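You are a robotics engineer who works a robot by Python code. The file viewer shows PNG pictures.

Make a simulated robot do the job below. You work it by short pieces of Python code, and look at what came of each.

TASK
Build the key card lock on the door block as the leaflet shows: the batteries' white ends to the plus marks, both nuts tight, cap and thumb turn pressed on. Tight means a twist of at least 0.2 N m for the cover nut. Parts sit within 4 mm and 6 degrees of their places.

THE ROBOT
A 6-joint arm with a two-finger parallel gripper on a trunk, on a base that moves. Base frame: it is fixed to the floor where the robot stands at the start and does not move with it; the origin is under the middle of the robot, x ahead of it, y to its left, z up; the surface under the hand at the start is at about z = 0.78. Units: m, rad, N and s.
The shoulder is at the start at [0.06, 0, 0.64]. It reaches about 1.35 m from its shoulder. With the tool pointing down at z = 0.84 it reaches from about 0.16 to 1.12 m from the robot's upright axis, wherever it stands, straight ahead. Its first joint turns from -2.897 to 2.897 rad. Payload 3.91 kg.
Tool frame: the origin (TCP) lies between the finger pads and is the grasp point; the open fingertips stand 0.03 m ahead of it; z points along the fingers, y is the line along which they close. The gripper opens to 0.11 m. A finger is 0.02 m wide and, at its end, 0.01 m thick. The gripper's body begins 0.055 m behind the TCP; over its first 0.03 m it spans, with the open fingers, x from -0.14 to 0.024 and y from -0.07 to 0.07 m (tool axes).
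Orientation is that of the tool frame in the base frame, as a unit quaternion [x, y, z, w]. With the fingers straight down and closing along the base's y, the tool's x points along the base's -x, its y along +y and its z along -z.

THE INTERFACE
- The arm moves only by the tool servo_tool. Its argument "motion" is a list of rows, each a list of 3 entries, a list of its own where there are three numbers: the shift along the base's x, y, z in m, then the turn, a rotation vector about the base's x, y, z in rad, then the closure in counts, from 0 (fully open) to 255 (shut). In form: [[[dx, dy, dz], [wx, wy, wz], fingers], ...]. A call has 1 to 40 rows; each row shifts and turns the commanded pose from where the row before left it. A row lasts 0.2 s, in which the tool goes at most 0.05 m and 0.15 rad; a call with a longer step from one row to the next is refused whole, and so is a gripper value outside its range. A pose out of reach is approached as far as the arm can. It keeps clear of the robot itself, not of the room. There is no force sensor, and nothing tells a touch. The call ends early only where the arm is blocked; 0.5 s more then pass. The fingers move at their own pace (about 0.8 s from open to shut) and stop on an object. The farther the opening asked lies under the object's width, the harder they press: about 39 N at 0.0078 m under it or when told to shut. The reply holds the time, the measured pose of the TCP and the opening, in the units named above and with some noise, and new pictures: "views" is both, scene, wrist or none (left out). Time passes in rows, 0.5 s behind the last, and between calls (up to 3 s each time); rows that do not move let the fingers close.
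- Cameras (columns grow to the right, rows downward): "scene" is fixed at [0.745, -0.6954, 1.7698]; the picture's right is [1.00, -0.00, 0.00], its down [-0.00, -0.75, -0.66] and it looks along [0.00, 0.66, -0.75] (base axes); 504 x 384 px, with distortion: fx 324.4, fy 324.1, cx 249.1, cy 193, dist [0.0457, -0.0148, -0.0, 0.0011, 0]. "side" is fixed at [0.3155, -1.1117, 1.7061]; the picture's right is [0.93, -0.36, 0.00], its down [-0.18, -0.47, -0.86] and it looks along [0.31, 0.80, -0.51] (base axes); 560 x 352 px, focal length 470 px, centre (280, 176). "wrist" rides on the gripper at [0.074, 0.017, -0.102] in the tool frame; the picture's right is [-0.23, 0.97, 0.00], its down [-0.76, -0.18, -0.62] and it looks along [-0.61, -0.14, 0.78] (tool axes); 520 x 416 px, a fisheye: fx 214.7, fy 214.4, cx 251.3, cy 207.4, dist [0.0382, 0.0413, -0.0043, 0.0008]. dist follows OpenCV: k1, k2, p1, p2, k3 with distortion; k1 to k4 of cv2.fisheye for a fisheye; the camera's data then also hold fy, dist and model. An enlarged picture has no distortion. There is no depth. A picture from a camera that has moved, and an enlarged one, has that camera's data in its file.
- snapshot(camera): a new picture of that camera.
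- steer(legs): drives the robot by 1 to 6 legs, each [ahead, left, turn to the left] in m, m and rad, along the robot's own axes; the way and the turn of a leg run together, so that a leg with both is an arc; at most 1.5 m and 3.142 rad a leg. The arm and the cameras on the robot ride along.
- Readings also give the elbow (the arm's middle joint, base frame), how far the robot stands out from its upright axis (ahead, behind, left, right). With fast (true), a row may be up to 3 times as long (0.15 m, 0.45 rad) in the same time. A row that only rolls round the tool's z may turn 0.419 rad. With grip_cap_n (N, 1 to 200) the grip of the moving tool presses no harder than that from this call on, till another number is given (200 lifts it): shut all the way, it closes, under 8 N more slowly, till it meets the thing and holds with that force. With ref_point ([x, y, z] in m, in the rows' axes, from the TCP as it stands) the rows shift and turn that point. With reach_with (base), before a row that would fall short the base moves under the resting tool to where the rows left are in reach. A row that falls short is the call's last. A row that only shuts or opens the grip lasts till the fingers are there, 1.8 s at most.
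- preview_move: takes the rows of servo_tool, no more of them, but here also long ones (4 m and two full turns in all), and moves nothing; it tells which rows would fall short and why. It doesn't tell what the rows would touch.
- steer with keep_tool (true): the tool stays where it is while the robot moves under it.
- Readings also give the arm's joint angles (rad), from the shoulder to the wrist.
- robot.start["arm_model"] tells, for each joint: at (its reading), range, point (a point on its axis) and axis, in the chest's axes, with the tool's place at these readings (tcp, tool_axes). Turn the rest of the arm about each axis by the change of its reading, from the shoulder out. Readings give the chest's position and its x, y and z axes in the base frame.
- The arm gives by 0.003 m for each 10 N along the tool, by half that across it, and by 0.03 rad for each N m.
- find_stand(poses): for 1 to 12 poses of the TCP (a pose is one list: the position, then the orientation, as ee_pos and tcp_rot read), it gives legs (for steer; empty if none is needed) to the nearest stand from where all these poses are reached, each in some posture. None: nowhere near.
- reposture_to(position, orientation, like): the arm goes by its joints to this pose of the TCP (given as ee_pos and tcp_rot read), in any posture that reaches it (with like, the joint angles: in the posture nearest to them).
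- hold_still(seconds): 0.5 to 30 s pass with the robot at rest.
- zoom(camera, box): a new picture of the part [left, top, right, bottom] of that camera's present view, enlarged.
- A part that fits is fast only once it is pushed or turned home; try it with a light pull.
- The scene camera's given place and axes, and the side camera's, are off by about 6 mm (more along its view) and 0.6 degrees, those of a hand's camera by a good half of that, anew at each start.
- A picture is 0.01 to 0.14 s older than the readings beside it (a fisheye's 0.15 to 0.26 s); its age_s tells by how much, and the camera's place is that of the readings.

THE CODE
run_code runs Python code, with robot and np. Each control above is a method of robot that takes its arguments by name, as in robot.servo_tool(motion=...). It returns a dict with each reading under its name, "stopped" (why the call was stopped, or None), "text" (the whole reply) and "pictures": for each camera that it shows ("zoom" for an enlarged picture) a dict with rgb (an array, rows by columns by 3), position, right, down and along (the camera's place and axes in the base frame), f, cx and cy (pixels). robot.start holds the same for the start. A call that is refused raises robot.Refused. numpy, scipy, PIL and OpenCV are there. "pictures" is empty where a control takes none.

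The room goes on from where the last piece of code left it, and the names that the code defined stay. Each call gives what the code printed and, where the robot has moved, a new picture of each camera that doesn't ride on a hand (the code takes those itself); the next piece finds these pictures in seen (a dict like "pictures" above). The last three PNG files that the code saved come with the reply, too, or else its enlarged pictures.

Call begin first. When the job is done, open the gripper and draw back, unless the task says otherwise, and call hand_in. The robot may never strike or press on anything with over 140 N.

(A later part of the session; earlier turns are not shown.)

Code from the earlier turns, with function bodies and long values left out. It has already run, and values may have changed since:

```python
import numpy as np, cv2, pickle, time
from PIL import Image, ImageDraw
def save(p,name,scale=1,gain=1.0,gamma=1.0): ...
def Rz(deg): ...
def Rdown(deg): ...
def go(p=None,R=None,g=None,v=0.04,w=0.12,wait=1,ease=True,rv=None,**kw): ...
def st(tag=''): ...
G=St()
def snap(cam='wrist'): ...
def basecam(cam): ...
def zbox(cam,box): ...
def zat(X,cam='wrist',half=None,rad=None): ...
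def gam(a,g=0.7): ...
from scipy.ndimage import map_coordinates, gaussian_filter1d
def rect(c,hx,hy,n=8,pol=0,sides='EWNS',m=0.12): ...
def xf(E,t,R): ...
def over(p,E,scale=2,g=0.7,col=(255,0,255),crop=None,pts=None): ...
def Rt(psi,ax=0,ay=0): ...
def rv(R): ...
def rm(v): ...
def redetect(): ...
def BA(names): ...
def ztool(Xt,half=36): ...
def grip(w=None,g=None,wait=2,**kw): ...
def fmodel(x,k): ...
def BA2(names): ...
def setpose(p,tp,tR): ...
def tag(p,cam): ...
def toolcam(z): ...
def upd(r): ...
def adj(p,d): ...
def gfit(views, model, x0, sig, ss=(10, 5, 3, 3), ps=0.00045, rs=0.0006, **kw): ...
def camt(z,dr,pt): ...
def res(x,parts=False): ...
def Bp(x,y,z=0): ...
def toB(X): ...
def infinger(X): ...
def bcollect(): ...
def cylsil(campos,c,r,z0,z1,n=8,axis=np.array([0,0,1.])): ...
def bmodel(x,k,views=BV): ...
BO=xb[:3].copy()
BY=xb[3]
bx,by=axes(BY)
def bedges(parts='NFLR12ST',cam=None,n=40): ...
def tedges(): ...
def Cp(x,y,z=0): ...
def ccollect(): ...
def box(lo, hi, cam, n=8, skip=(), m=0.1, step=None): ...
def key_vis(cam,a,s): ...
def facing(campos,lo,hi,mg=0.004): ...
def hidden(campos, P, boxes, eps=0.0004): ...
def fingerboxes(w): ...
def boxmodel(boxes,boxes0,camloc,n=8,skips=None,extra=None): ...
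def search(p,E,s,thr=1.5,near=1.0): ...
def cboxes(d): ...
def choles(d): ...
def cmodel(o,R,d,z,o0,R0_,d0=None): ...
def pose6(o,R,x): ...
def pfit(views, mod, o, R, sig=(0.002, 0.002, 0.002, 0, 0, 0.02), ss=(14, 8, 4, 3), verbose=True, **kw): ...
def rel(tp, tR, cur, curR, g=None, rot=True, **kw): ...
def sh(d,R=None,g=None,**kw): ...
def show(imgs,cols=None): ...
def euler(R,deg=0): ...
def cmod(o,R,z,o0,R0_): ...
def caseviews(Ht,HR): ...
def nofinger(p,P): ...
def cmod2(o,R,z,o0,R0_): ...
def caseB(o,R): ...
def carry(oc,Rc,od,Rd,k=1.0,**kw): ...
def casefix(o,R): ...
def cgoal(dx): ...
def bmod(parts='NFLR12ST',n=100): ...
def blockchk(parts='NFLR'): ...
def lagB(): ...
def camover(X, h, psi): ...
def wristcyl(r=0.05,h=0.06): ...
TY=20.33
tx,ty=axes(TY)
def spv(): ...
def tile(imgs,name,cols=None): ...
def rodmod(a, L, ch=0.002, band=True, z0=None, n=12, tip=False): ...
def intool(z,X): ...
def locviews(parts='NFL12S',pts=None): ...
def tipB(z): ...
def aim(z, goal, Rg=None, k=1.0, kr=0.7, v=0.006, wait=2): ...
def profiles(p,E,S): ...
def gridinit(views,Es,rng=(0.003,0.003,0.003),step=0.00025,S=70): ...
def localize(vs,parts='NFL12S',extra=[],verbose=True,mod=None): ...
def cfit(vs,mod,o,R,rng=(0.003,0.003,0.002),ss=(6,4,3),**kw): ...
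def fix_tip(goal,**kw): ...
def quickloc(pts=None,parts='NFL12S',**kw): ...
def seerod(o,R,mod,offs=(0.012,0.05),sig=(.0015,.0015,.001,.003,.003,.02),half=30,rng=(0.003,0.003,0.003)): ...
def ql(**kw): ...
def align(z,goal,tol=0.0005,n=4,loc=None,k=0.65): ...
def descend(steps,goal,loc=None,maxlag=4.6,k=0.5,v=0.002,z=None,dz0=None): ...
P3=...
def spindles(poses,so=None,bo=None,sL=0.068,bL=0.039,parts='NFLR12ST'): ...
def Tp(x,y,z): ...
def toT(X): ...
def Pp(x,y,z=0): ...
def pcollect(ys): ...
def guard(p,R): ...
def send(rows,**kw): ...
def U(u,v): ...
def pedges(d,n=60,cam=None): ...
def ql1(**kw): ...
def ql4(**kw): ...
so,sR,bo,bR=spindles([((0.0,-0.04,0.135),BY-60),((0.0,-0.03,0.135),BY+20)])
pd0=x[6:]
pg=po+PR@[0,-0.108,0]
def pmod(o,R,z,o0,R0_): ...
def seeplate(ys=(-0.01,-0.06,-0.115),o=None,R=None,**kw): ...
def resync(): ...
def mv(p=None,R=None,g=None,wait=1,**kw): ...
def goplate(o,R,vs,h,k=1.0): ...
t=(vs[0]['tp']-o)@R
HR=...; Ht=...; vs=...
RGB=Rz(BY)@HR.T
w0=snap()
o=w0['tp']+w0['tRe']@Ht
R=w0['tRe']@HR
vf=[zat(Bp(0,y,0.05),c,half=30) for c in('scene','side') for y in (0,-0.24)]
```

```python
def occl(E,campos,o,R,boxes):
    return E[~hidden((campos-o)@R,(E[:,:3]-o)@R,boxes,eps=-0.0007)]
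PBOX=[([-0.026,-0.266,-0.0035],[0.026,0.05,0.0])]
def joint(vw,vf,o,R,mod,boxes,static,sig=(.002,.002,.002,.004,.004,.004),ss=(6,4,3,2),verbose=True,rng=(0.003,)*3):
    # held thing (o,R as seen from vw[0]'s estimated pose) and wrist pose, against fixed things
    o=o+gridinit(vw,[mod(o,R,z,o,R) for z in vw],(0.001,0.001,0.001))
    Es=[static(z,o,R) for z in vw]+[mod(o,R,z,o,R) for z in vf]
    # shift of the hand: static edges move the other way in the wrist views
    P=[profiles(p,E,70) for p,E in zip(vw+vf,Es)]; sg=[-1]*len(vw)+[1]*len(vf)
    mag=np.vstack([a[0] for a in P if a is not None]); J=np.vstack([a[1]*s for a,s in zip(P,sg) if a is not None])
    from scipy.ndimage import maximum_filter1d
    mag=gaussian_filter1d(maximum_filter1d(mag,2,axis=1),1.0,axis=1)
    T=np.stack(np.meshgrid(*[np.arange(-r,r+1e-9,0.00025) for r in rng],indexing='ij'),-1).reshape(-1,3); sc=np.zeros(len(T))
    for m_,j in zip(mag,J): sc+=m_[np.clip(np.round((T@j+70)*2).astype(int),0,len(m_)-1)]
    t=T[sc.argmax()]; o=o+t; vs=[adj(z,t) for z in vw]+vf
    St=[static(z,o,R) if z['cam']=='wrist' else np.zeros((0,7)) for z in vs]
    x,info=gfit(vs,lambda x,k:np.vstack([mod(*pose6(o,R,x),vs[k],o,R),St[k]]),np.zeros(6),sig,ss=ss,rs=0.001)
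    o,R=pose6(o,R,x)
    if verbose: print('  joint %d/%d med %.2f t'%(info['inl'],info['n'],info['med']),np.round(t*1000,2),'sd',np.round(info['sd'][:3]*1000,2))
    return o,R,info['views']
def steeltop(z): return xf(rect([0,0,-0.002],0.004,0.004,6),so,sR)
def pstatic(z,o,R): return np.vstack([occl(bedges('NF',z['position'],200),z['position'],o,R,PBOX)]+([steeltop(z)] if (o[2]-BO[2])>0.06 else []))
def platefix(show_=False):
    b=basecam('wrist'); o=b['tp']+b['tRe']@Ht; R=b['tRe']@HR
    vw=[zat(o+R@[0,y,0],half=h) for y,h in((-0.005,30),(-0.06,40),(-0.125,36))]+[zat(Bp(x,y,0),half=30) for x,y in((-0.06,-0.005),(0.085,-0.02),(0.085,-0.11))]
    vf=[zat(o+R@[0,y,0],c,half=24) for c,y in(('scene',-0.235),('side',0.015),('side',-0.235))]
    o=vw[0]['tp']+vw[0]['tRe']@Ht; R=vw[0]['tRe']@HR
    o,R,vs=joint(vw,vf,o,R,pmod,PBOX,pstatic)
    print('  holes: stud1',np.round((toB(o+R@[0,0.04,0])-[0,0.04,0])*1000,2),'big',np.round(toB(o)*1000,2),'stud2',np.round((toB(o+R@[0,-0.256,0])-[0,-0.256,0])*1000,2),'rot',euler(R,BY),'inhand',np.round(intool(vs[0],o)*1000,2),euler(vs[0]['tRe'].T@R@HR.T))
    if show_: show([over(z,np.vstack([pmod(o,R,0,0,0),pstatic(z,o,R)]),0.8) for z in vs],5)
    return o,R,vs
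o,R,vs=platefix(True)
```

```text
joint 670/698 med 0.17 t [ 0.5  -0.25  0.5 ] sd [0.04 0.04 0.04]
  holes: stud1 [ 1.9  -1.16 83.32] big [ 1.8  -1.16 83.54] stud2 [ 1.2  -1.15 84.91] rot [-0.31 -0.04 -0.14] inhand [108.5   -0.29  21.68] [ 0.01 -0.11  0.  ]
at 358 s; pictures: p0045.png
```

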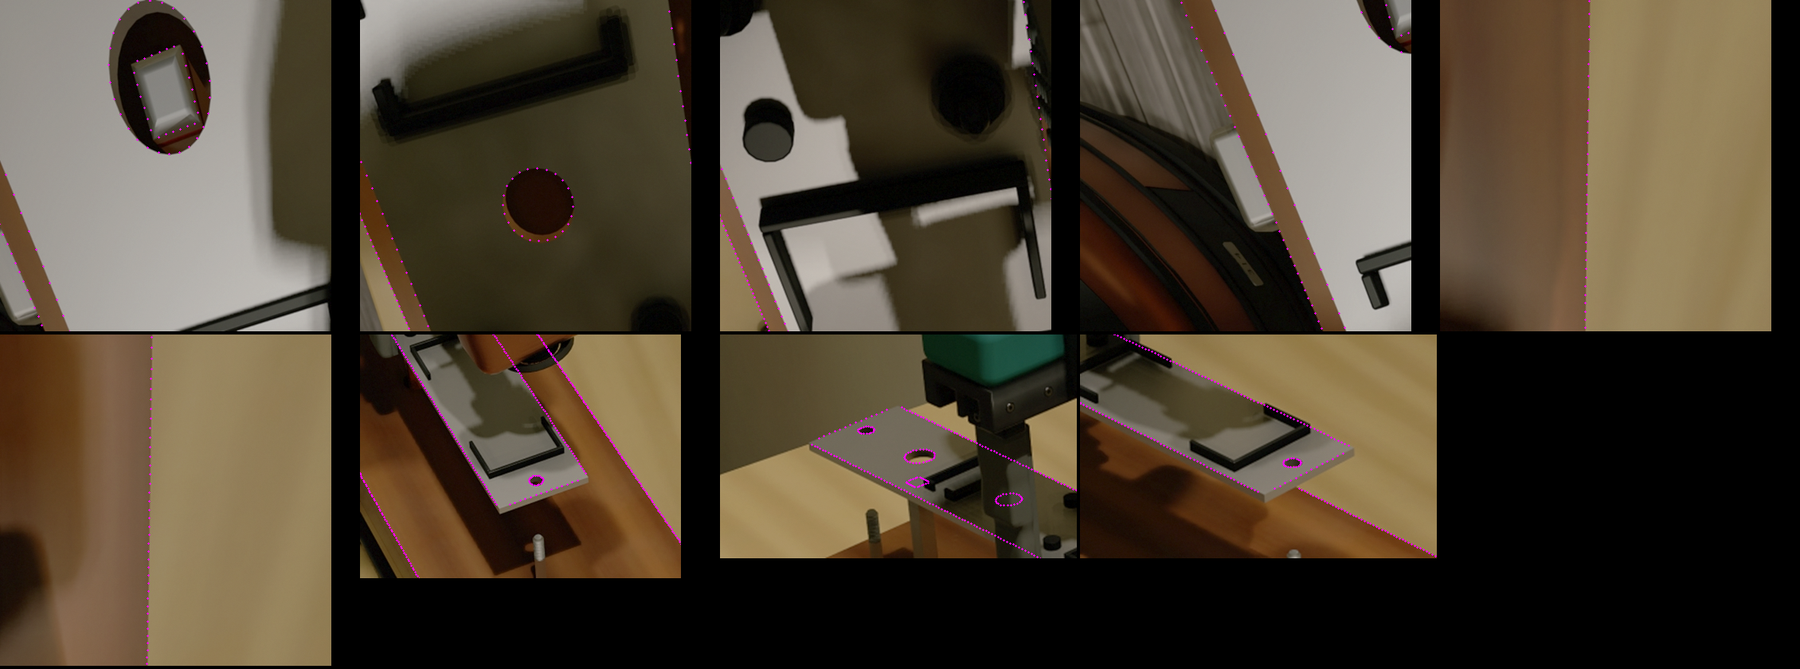

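```python
def fixmove(o,R,goal,ref=(0,-0.108,0),k=0.7,kr=0.6,v=0.004,Rg=None,dead=0.001):
    # move the held thing so its origin comes to goal (block frame), turning about ref
    Rg=Rz(BY) if Rg is None else Rg
    ref=np.array(ref,float); e=rv(Rg@R.T); e=np.where(np.abs(e)<dead,0,e)*kr; dR=rm(e)
    c=o+R@ref; d=Bp(*goal)+Rg@ref-c; d[:2]*=k
    return sh(d+dR@(G.pos-c)-(G.pos-c),dR,v=v,wait=2)
fixmove(o,R,(0.0002,0.0005,0.0785),k=0.8); o,R,vs=platefix()
e=toB(o)-[0.0003,0.0007,0]
if np.abs(e[:2]).max()>0.0008: fixmove(o,R,(0.0002,0.0005,0.0775),k=0.6); o,R,vs=platefix()
show([over(z,np.vstack([pmod(o,R,0,0,0),pstatic(z,o,R)]),0.8) for z in (vs[0],vs[7])])
```

```text
joint 641/662 med 0.16 t [0.75 1.25 0.5 ] sd [0.03 0.03 0.04]
  holes: stud1 [ 0.68  0.68 78.77] big [ 0.59  0.68 78.69] stud2 [ 0.01  0.69 78.2 ] rot [ 0.11 -0.23 -0.13] inhand [108.49  -0.29  21.64] [-0.04 -0.07  0.02]
at 359 s; pictures: scene, side, p0046.png
```

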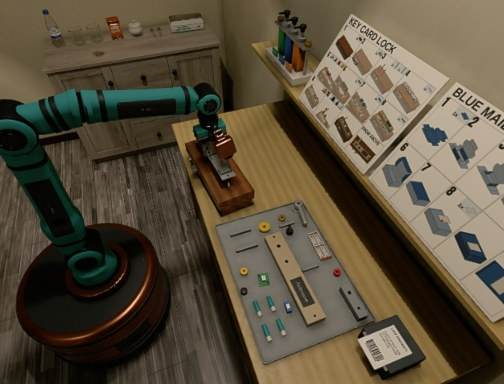

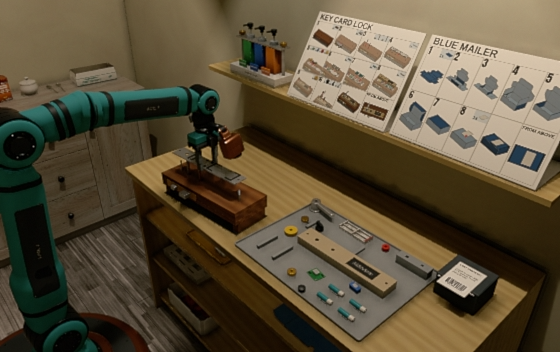

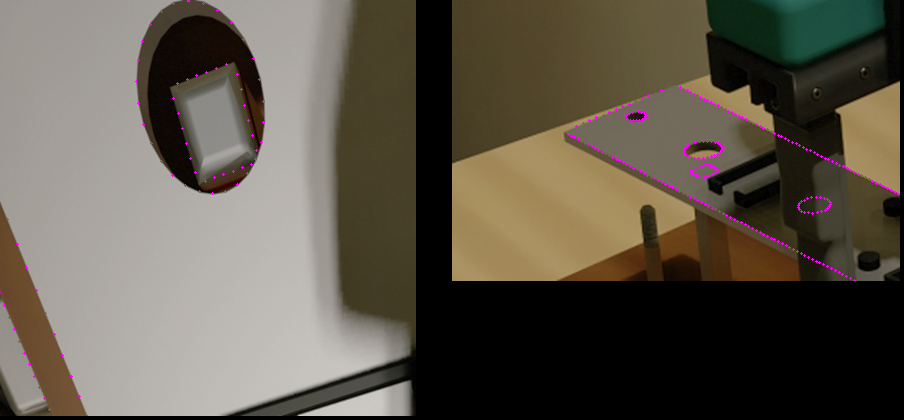

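```python
def pstatic(z,o,R): return occl(bedges('NF',z['position'],200),z['position'],o,R,PBOX)
sh([0,0,-0.010]-0.0002*bx,v=0.002,wait=0); sh([0,0,-0.0195]-0.0004*by-0.0003*bx,v=0.004,wait=2); o,R,vs=platefix()
show([over(z,np.vstack([pmod(o,R,0,0,0),pstatic(z,o,R)]),1) for z in (vs[0],vs[1],vs[6],vs[7],vs[8])],3)
```

```text
joint 560/592 med 0.18 t [-0.25 -0.25  1.  ] sd [0.05 0.09 0.05]
  holes: stud1 [ 1.22 -0.44 49.75] big [ 1.14 -0.44 49.68] stud2 [ 0.62 -0.44 49.28] rot [ 0.09 -0.22 -0.11] inhand [108.52  -0.41  21.99] [-0.11 -0.11  0.  ]
at 363 s; pictures: scene, side, p0047.png
```

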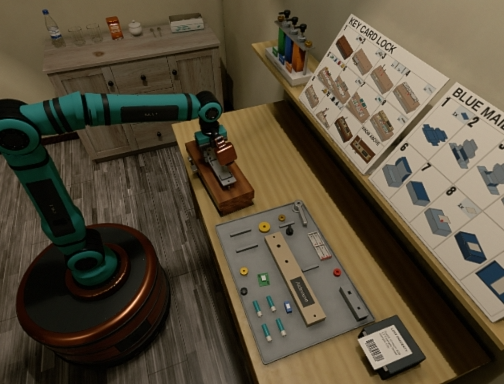

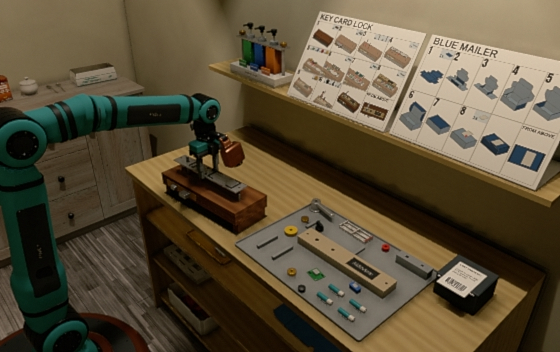

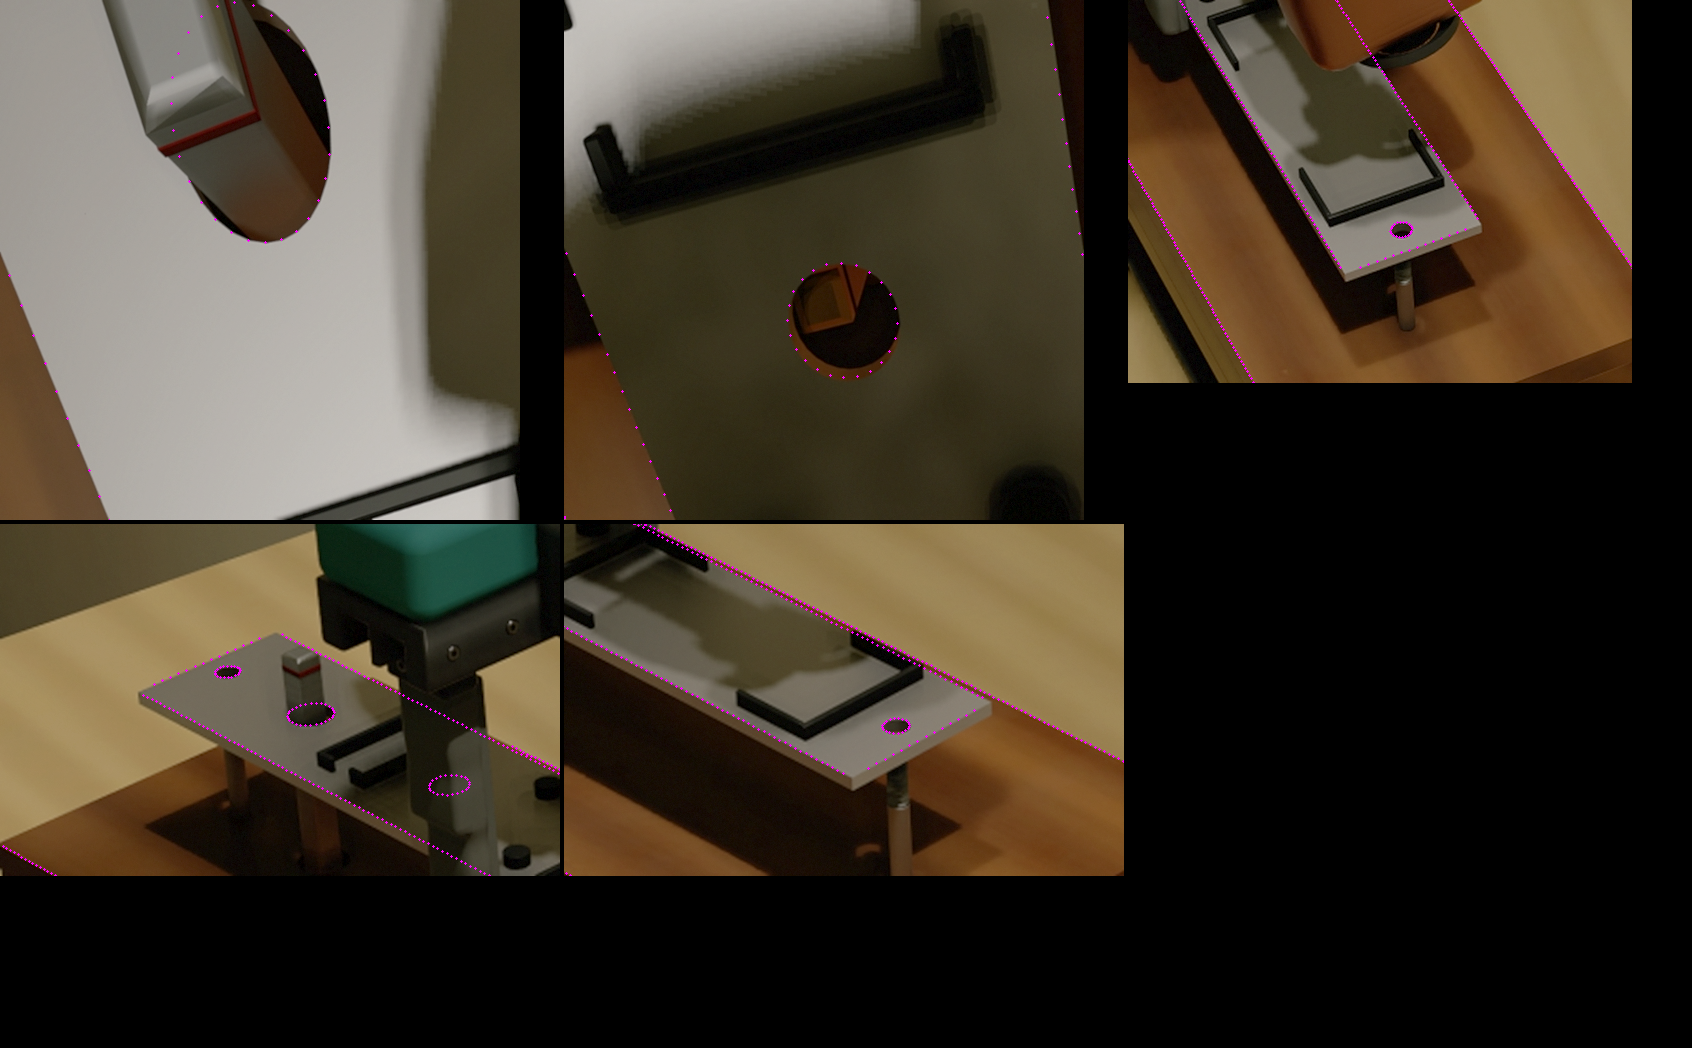

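```python
fixmove(o,R,(-0.0003,0.0001,0.0472),k=0.75); o,R,vs=platefix()
for i in range(3):
    e=np.array([toB(o+R@[0,0.04,0])-[-0.0003,0.04,0],toB(o+R@[0,-0.256,0])-[0,-0.256,0]])[:,:2]
    if np.abs(e).max()<0.00065: break
    fixmove(o,R,(-0.0003,0.0001,0.0472),k=0.6); o,R,vs=platefix()
show([over(z,np.vstack([pmod(o,R,0,0,0),pstatic(z,o,R)]),1) for z in (vs[1],vs[7],vs[8])],3)
```

```text
joint 563/582 med 0.13 t [ 1.5  -0.25  0.25] sd [0.05 0.09 0.05]
  holes: stud1 [ 0.15  0.03 47.24] big [ 0.07  0.03 47.18] stud2 [-0.46  0.04 46.78] rot [ 0.09 -0.18 -0.12] inhand [108.52  -0.33  21.84] [-0.   -0.12  0.  ]
at 363 s; pictures: scene, side, p0048.png
```

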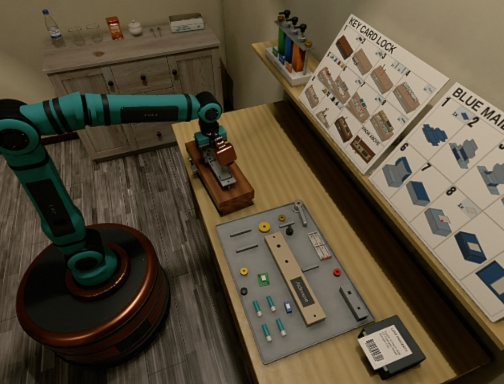

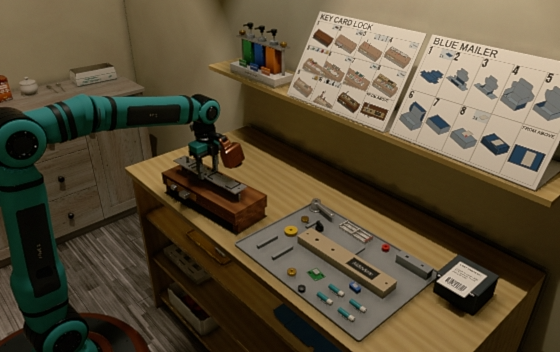

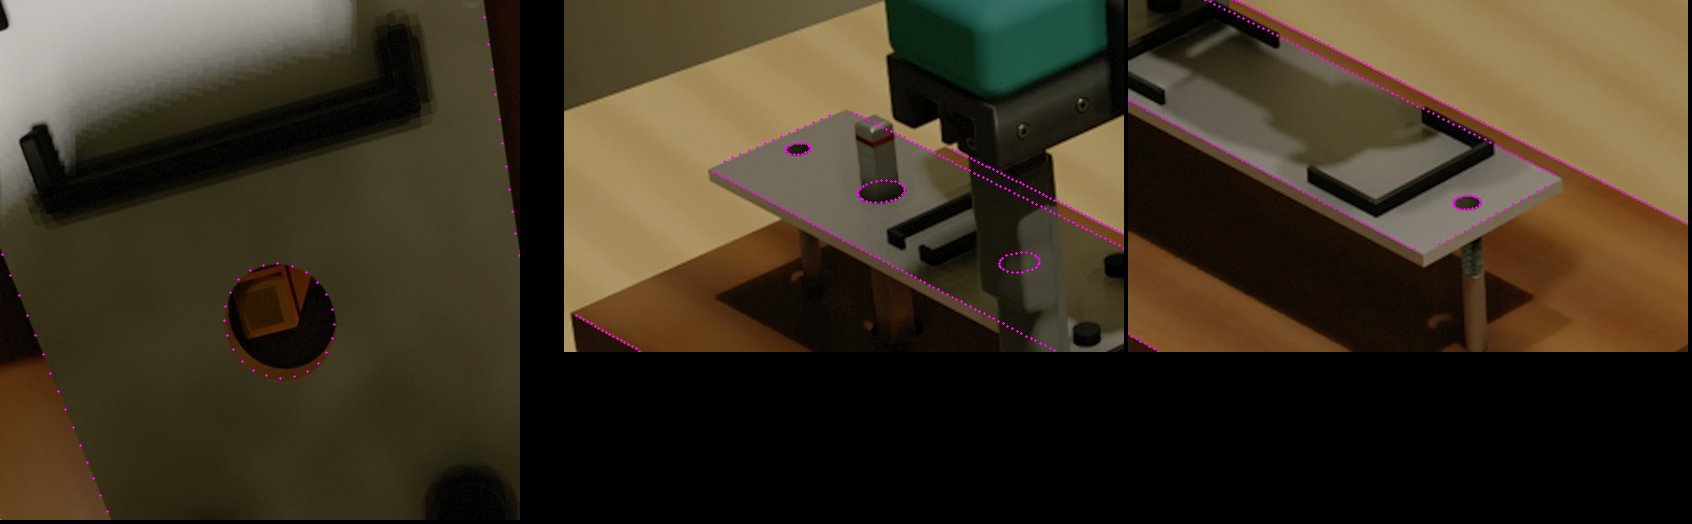

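```python
sh([0,0,-0.008],v=0.0015,wait=2); o,R,vs=platefix()
show([over(z,np.vstack([pmod(o,R,0,0,0),pstatic(z,o,R)]),1) for z in (vs[1],vs[7],vs[8])],3)
```

```text
joint 551/570 med 0.11 t [ 0.   -0.25  0.5 ] sd [0.05 0.08 0.05]
  holes: stud1 [-0.62 -0.44 39.37] big [-0.69 -0.44 39.3 ] stud2 [-1.08 -0.44 38.89] rot [ 0.09 -0.14 -0.09] inhand [108.46  -0.27  21.51] [-0.05 -0.08 -0.  ]
at 365 s; pictures: scene, side, p0049.png
```

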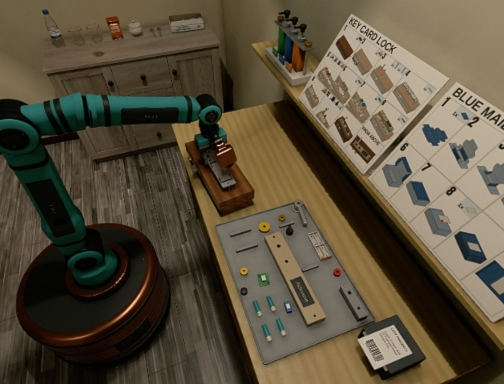

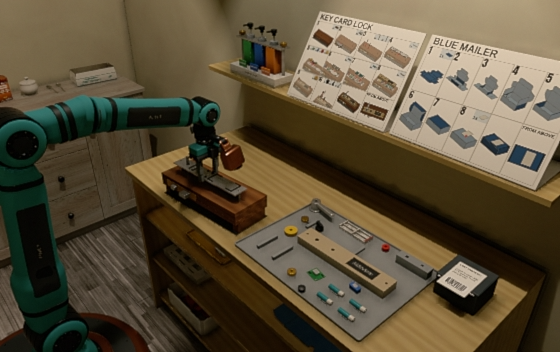

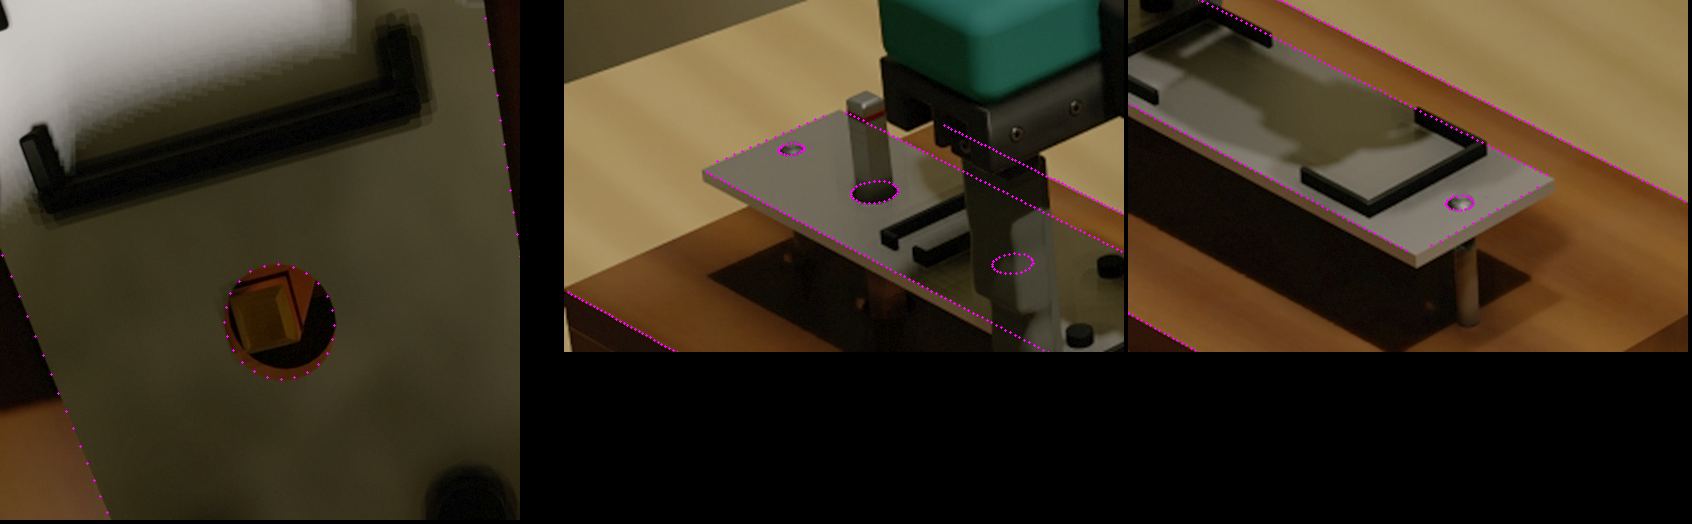

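```python
sh(0.0007*bx+0.0003*by+[0,0,-0.002],v=0.002,wait=0); sh([0,0,-0.016],v=0.003,wait=1); o,R,vs=platefix()
fixmove(o,R,(0,0,0.0098),k=0.5,v=0.002); o,R,vs=platefix()
show([over(z,np.vstack([pmod(o,R,0,0,0),pstatic(z,o,R)]),1) for z in (vs[1],vs[7],vs[8])],3)
```

```text
joint 524/540 med 0.10 t [ 0.5  -0.25  0.5 ] sd [0.05 0.08 0.05]
  holes: stud1 [-0.31  0.55 29.02] big [-0.37  0.55 29.04] stud2 [-0.77  0.55 29.16] rot [-0.03 -0.14 -0.09] inhand [108.45  -0.24  21.5 ] [-0.07 -0.07  0.03]
  joint 228/270 med 0.11 t [ 2.75 -1.5   3.  ] sd [0.34 0.18 0.32]
  holes: stud1 [ 2.47 -6.24 13.37] big [ 2.5  -6.24 13.46] stud2 [ 2.65 -6.24 14.07] rot [-0.14 -0.17  0.03] inhand [107.37   0.42  19.47] [ 0.01 -0.24  0.04]
at 371 s; pictures: scene, side, p0050.png
```

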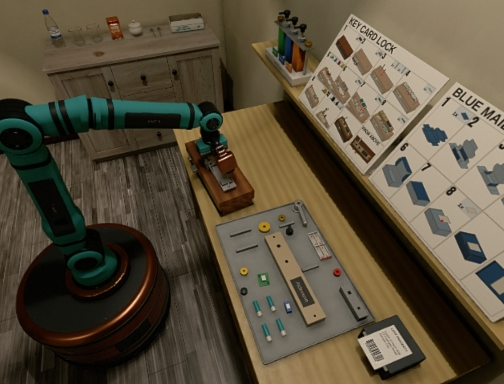

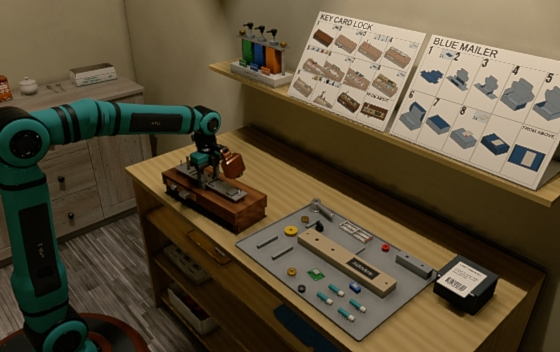

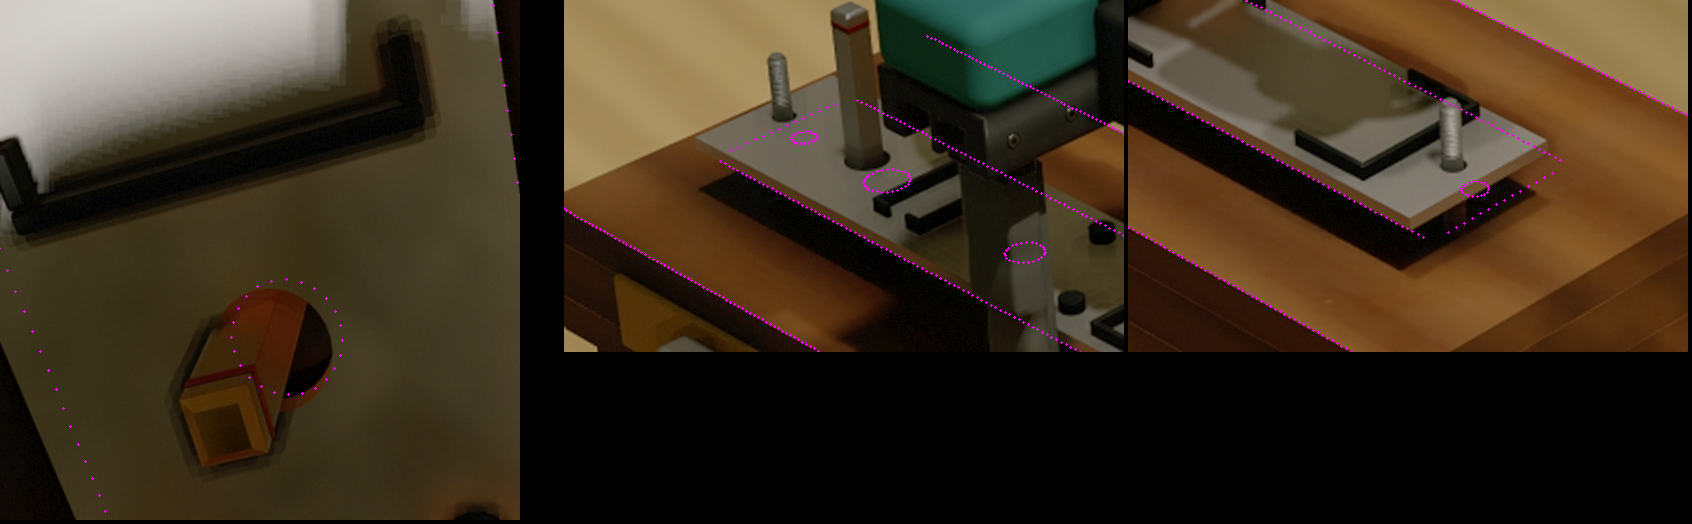

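```python
st(); print(toB(G.pos)*1000,toB(G.cp)*1000); print(G.r['text'])
vf=vs[6:]; vw=vs[:6]
o1,R1,info=cfit(vf,pmod,Bp(0,0,0.02),Rz(BY),rng=(0.002,0.002,0.008),sig=(.001,.001,.003,.01,.01,.002)); print(toB(o1)*1000,euler(R1,BY))
z=zat(Bp(-0.026,-0.108,0.015),'side',half=16); z2=zat(Bp(-0.026,-0.108,0.015),'scene',half=16)
show([over(z,pmod(o1,R1,0,0,0),1.2,g=.5),over(z2,pmod(o1,R1,0,0,0),1.2,g=.5),over(vf[1],pmod(o1,R1,0,0,0),1.2),over(vf[2],pmod(o1,R1,0,0,0),1.2)],2)
```

```text
pos [0.5905 0.2477 0.8977] err mm [ 3.8 -1.7  6.6] yaw -63.34 roterr mrad [ 2. -7. -3.] w 0.0511 q7 1.54
[   1.1703 -110.4343   29.8396] [  -1.4419 -107.2044   23.2774]
t: 371.4
ee_pos: [0.5905, 0.2477, 0.8977]
tcp_rot: [0.525, 0.851, 0.0, 0.0]
grip_width: 0.0511
joint angles: [-0.44, 0.003, 0.0, 1.887, 0.0, 1.25, 1.545]
elbow: [0.1047, 0.0216, 1.2344]
joints allow a turn about the tool's z of: [1.396, -4.538]
robot x, y, heading: [-0.0025, 0.0025, 0.001]
stands out: [0.693, 0.305, 0.346, 0.305]
chest position: [0.0622, -0.0008, 0.6387]
chest axes: [[1.0, -0.0001, -0.0017], [0.0001, 1.0, -0.0003], [0.0017, 0.0003, 1.0]]
  fit 310/341/1260 med 0.08  shift mm [ 0.03  0.34 -0.63] rot deg [ 0.11 -0.49  0.05] sd [0.1  0.13 0.11]
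[ 0.1758 -0.2638 19.8653] [-0.12 -0.48  0.05]
at 371 s; pictures: p0051.png
```

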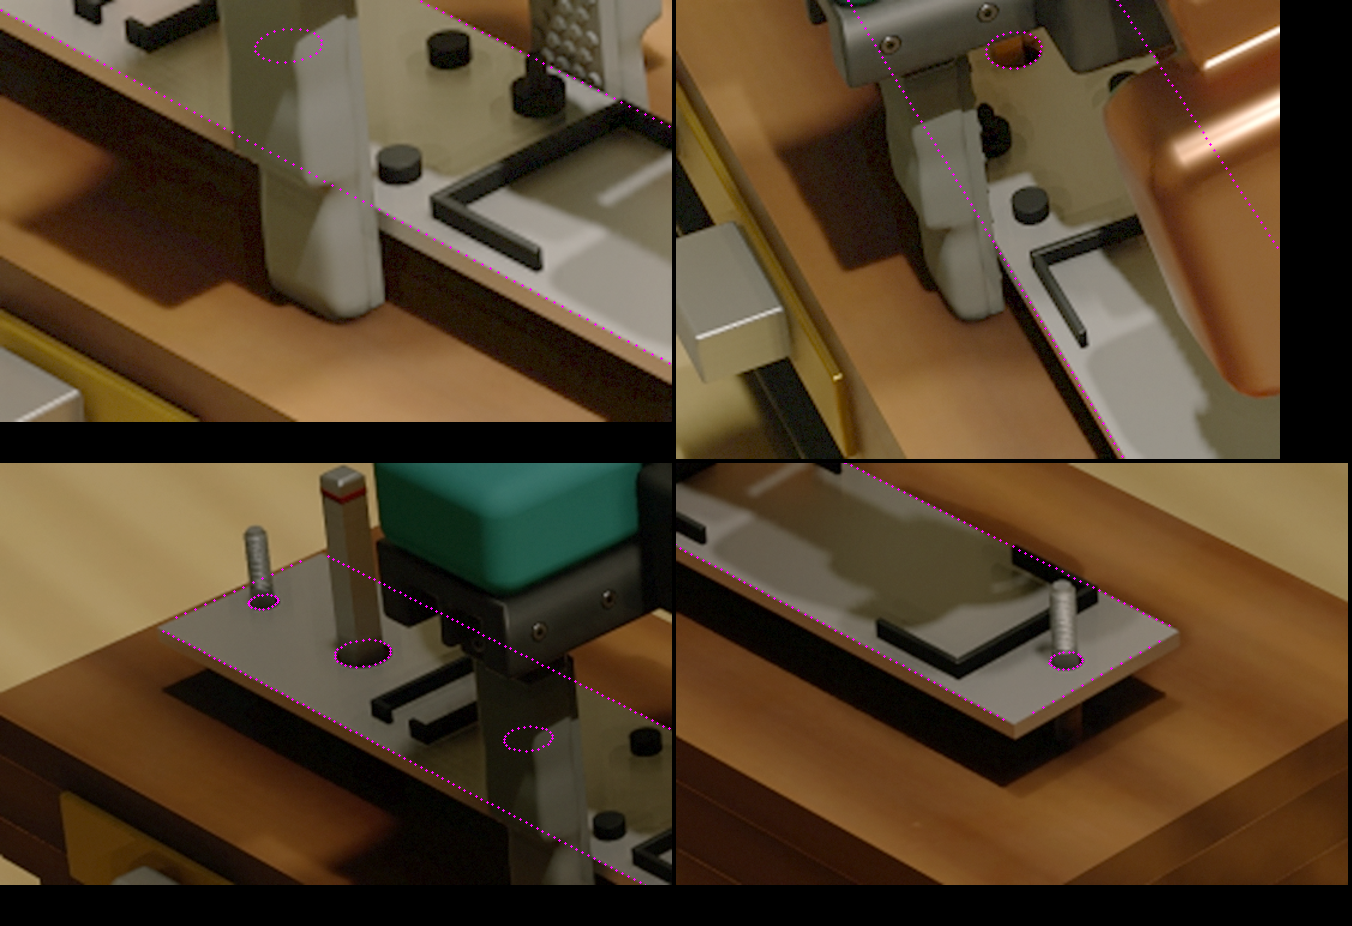

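```python
sh([0,0,0.006],v=0.002,wait=1); st(); print(toB(G.pos)*1000)
grip(0.058,wait=3); st()
vf=[zat(Bp(0,y,0.01),c,half=24) for c,y in(('scene',-0.235),('side',0.015),('side',-0.235))]
o1,R1,info=cfit(vf,pmod,Bp(0,0,0.011),Rz(BY),rng=(0.001,0.001,0.009),sig=(.001,.001,.003,.01,.01,.002)); print(toB(o1)*1000,euler(R1,BY)); blockchk()
show([over(z,pmod(o1,R1,0,0,0),1) for z in vf])
```

```text
pos [0.5901 0.2479 0.8977] err mm [ 3.4 -1.5  0.6] yaw -63.44 roterr mrad [ 2. -7. -5.] w 0.0516 q7 1.55
[   0.9028 -110.0759   29.8396]
 pos [0.5879 0.2495 0.8978] err mm [1.2 0.1 0.7] yaw -63.50 roterr mrad [ 4. -1. -6.] w 0.0581 q7 1.55
  fit 371/404/1260 med 0.08  shift mm [ 0.09  0.46 -0.35] rot deg [ 0.09 -0.16 -0.06] sd [0.07 0.13 0.09]
[-0.1625  0.5996  4.1533] [ 0.01 -0.19 -0.06]
  fit 471/472/1200 med 0.09  shift mm [ 0.   -0.08  0.  ] rot deg [0.   0.   0.01] sd [0.06 0.07 0.  ]
at 374 s; pictures: scene, side, p0052.png
```

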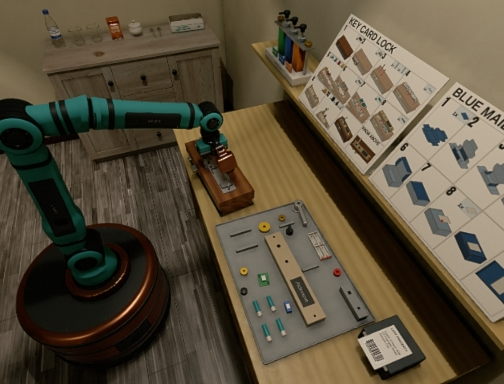

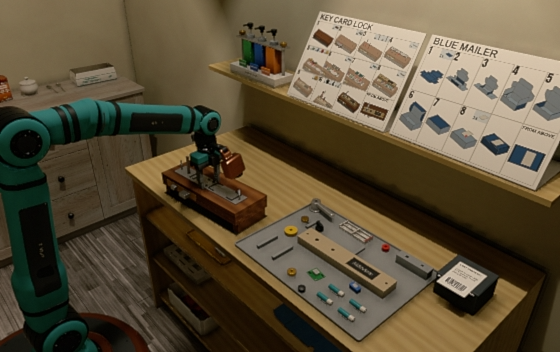

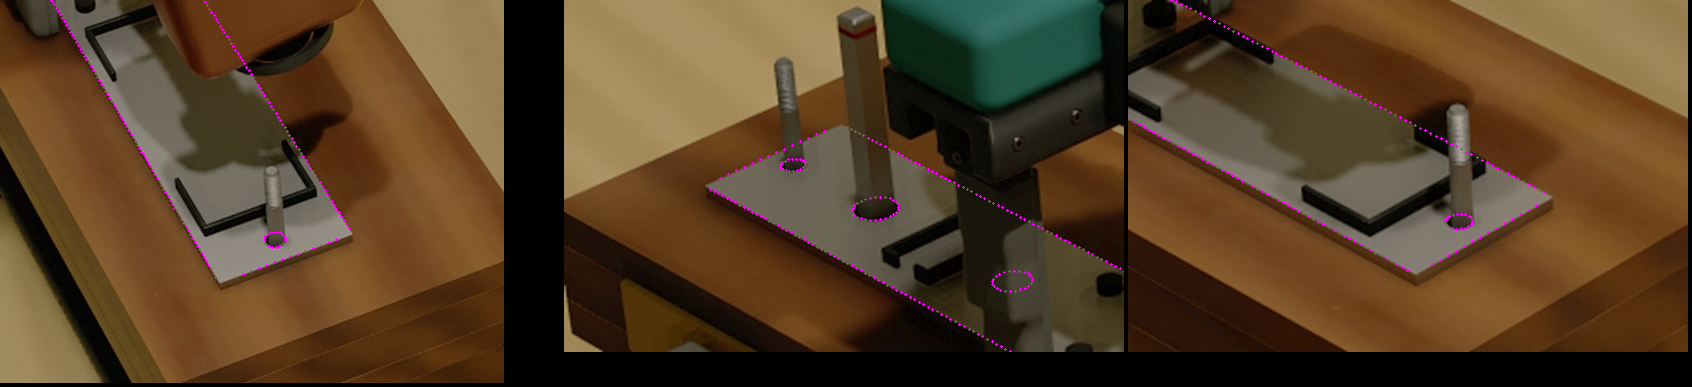

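```python
sh([0,0,0.02],v=0.005,wait=0); sh([0,0,0.085],v=0.025); resync(); G.tR=G.cR.copy()
po_B=np.array([-0.00016,0.0006,0.004]); plo=Bp(*po_B); plR=Rz(BY-0.06)
def pl_edges(): return xf(pedges(pd0,150),plo,plR)
def stat(z): return np.vstack([bedges('NFLRST',z['position'],200),xf(pedges(pd0,150)[92:],plo,plR)])
def localize2(vs,extra=[],verbose=True): return localize(vs,extra=extra,verbose=verbose,mod=stat)
def spindles(poses,sL=0.06,bL=0.034,do=(0,1)):
    VS=[];VB=[];ALL=[]
    for q,psi in poses:
        mv(Bp(*q),psi,w=0.14,wait=2)
        ex=[zat(Bp(0,0,0.05),half=34),zat(Bp(0,-0.064,0.025),half=26)]
        vs,ex=localize2(locviews(pts=P3),extra=ex); VS.append(ex[0]); VB.append(ex[1]); ALL+=vs+ex
    VS+=[zat(Bp(0,0,0.04),c,half=20) for c in('scene','side')]; VB+=[zat(Bp(0,-0.064,0.025),c,half=20) for c in('scene','side')]
    out=[];ims=[]
    for i,(V,mod,o) in enumerate(((VS,rodmod(0.004,sL,n=16),Bp(0,0,0.072)),(VB,rodmod(0.003,bL,n=14),Bp(0,-0.064,0.0418)))):
        if i not in do: out+=[None,None]; continue
        o,R,info=cfit(V,mod,o,Rz(BY),rng=(0.005,0.005,0.0005),sig=(.002,.002,.001,.05,.05,.1),ss=(12,6,4,3))
        print('top',np.round(toB(o)*1000,2),'rot',euler(R,BY),'at block top',np.round(toB(o-R[:,2]*(o[2]-BO[2]))*1000,2)); out+=[o,R]
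        ims+=[over(z,mod(o,R,z,o,R),0.8) for z in V]
    show(ims,len(VS)); G.all=ALL; return out
so,sR,bo,bR=spindles([((0.0,-0.04,0.135),BY),((0.01,-0.03,0.135),BY+75)])
o1,R1,info=pfit(G.all,pmod,plo,plR,sig=(.001,.001,.001,.002,.004,.002),ss=(4,3)); print(toB(o1)*1000,euler(R1,BY))
```

```text
loc 513/539 med 0.23 corr [ 0.13  0.14  1.52 -1.19 -0.63 -1.02] tool in B [ -1.13 -40.63 133.14] [-0.04  0.17 -0.42]
  loc 282/299 med 0.25 corr [-0.56  0.31  0.4   0.83 -1.71 -1.28] tool in B [  9.32 -29.48 132.4 ] [ 0.11  0.11 74.61]
  fit 198/219/256 med 0.31  shift mm [ 0.08  0.16 -0.34] rot deg [ 0.07 -0.    0.02] sd [0.03 0.06 0.1 ]
top [ 0.15  0.67 72.16] rot [ 0.07 -0.03  0.02] at block top [0.19 0.75 0.  ]
  fit 191/225/232 med 0.41  shift mm [-0.37 -0.27  0.72] rot deg [ 0.62 -1.51  0.2 ] sd [0.03 0.04 0.08]
top [ -2.35 -63.4   42.02] rot [-0.12 -1.63  0.2 ] at block top [ -1.15 -63.49   0.02]
  fit 686/724/7560 med 0.18  shift mm [-0.05  0.1   0.11] rot deg [ 0.07 -0.12 -0.01] sd [0.01 0.02 0.05]
[-0.1616  0.7161  4.1087] [ 0.01 -0.14 -0.07]
at 383 s; pictures: scene, side, p0053.png
```

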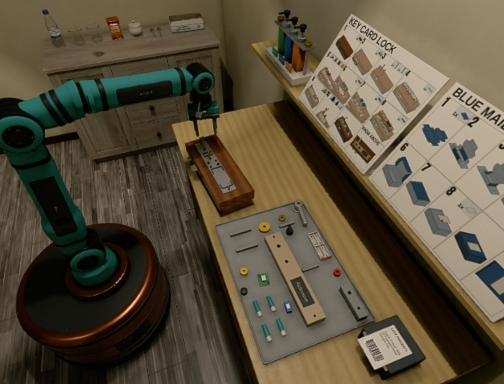

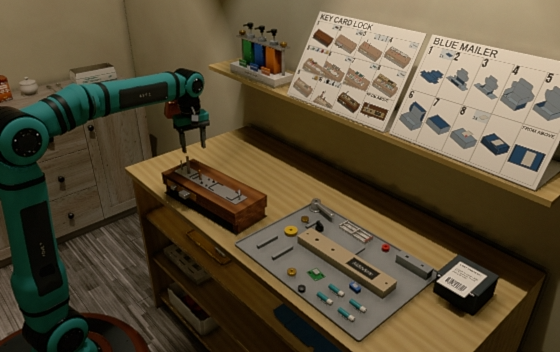

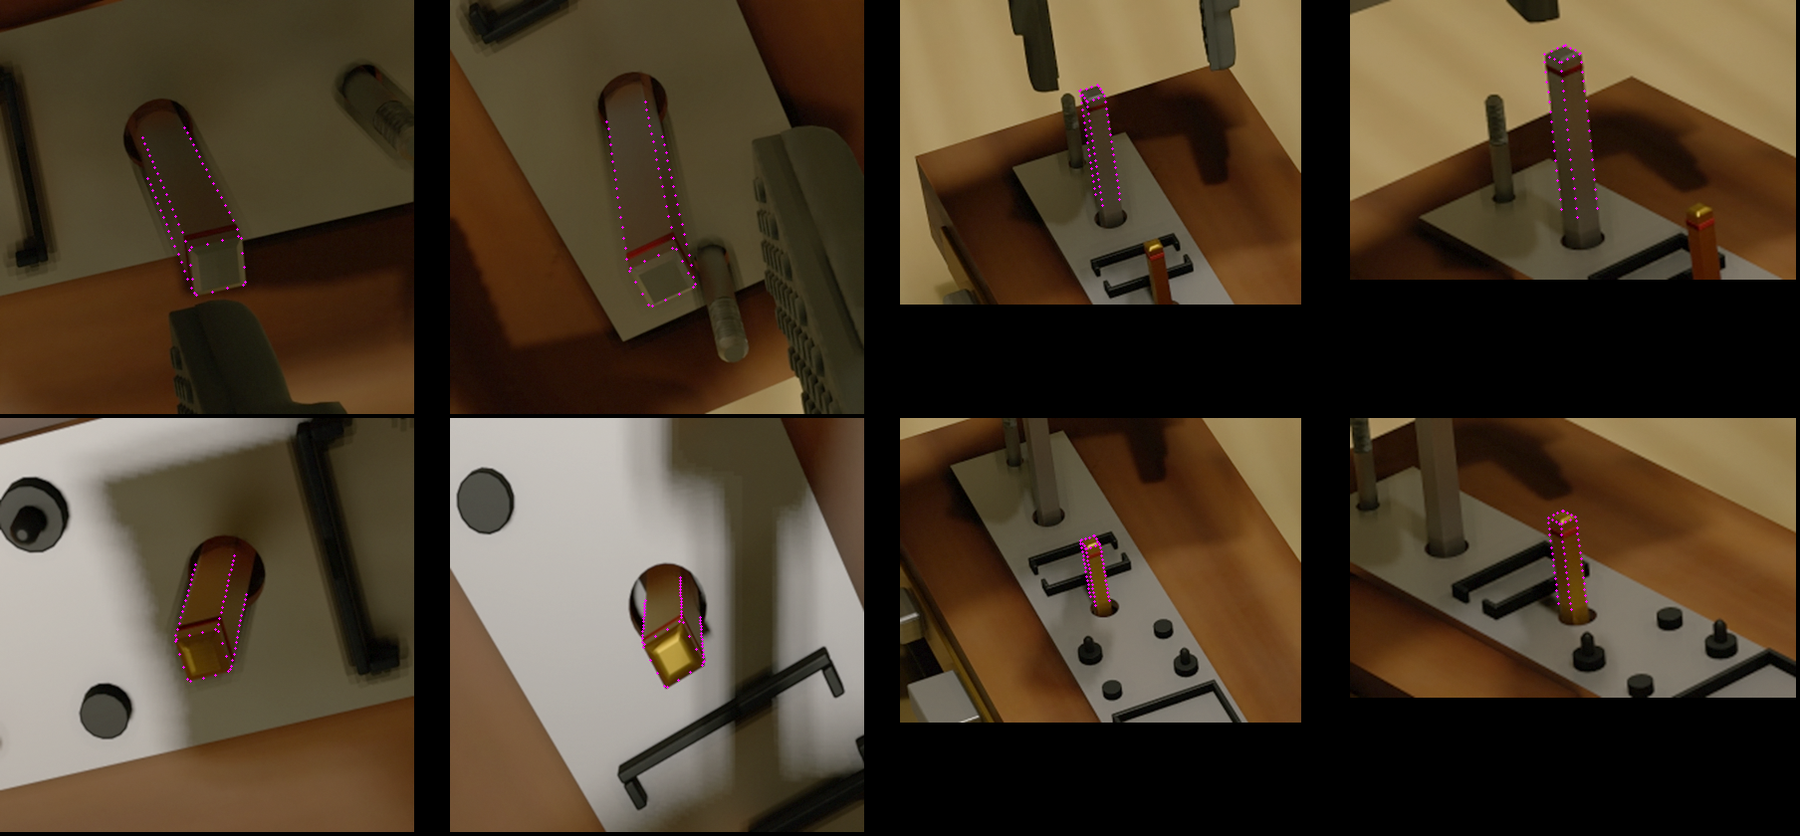

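```python
plo=Bp(-0.00016,0.0007,0.004); plR=Rz(BY-0.065)
R=Rt(TY,0,-55); p=Tp(0.10,0.12,1.36)
print(robot.preview_move(motion=[[list(p-G.tp),list(rv(R@G.tR.T)),0]])['text'])
mv(Bp(0,-0.1,0.25),TY,w=0.14); mv(p,R,g=0,wait=2)
w0=snap(); save(w0,'a.png',2)
```

```text
every row is in reach
at 389 s; pictures: scene, side, a.png
```

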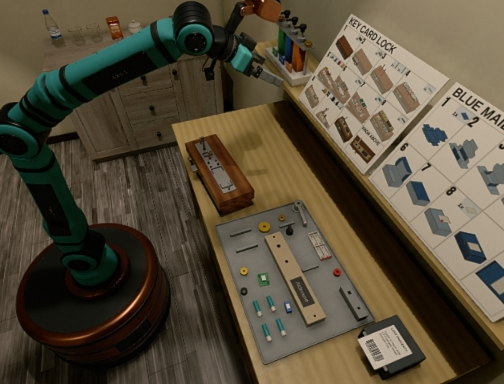

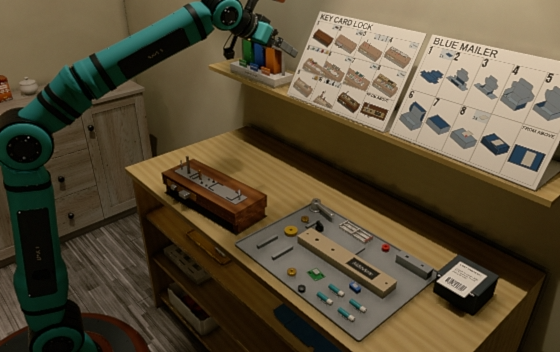

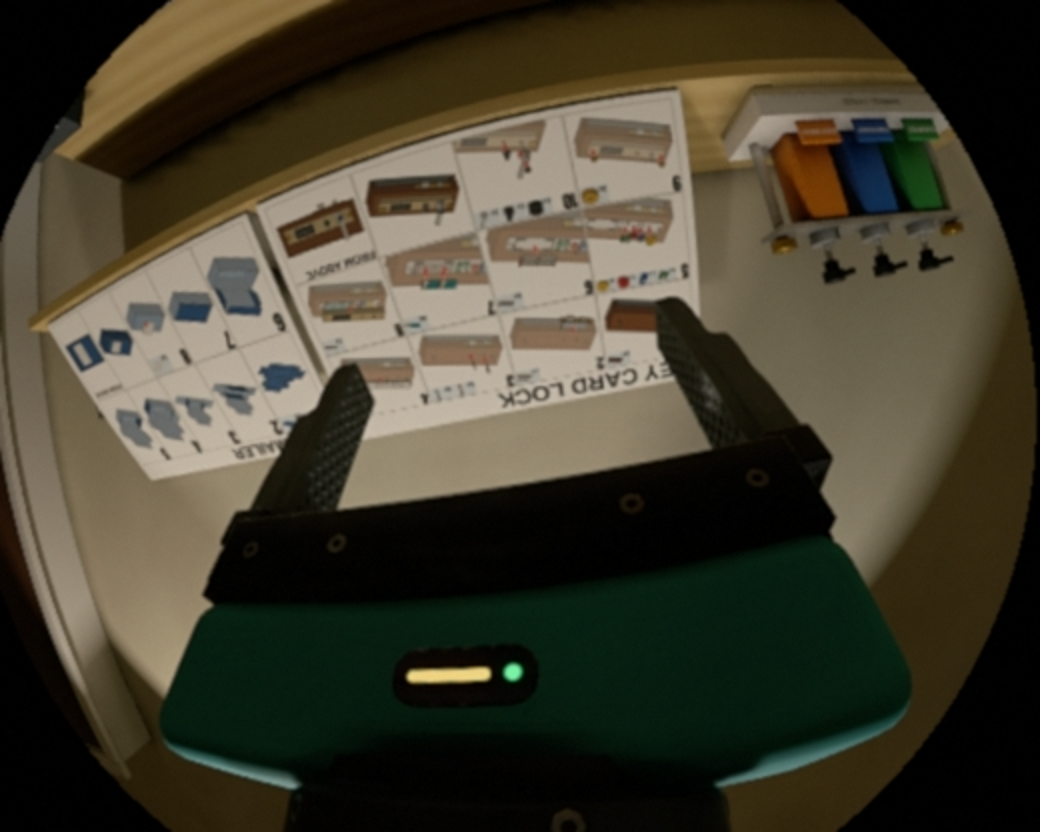

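```python
def lz(u,v,h=30):
    z=zbox('wrist',[u-h,v-h,u+h,v+h]); im=Image.fromarray(gam(z['rgb'],.8)).resize((880,880),Image.LANCZOS).rotate(168,Image.BICUBIC); return np.array(im)
show([lz(317,120),lz(268,127)]); show([lz(220,139),lz(173,153,26)]); show([lz(255,85),lz(205,100)])
LZ=lz(160,113,26)
```

```text
at 389 s; pictures: p0054.png, p0055.png, p0056.png
```

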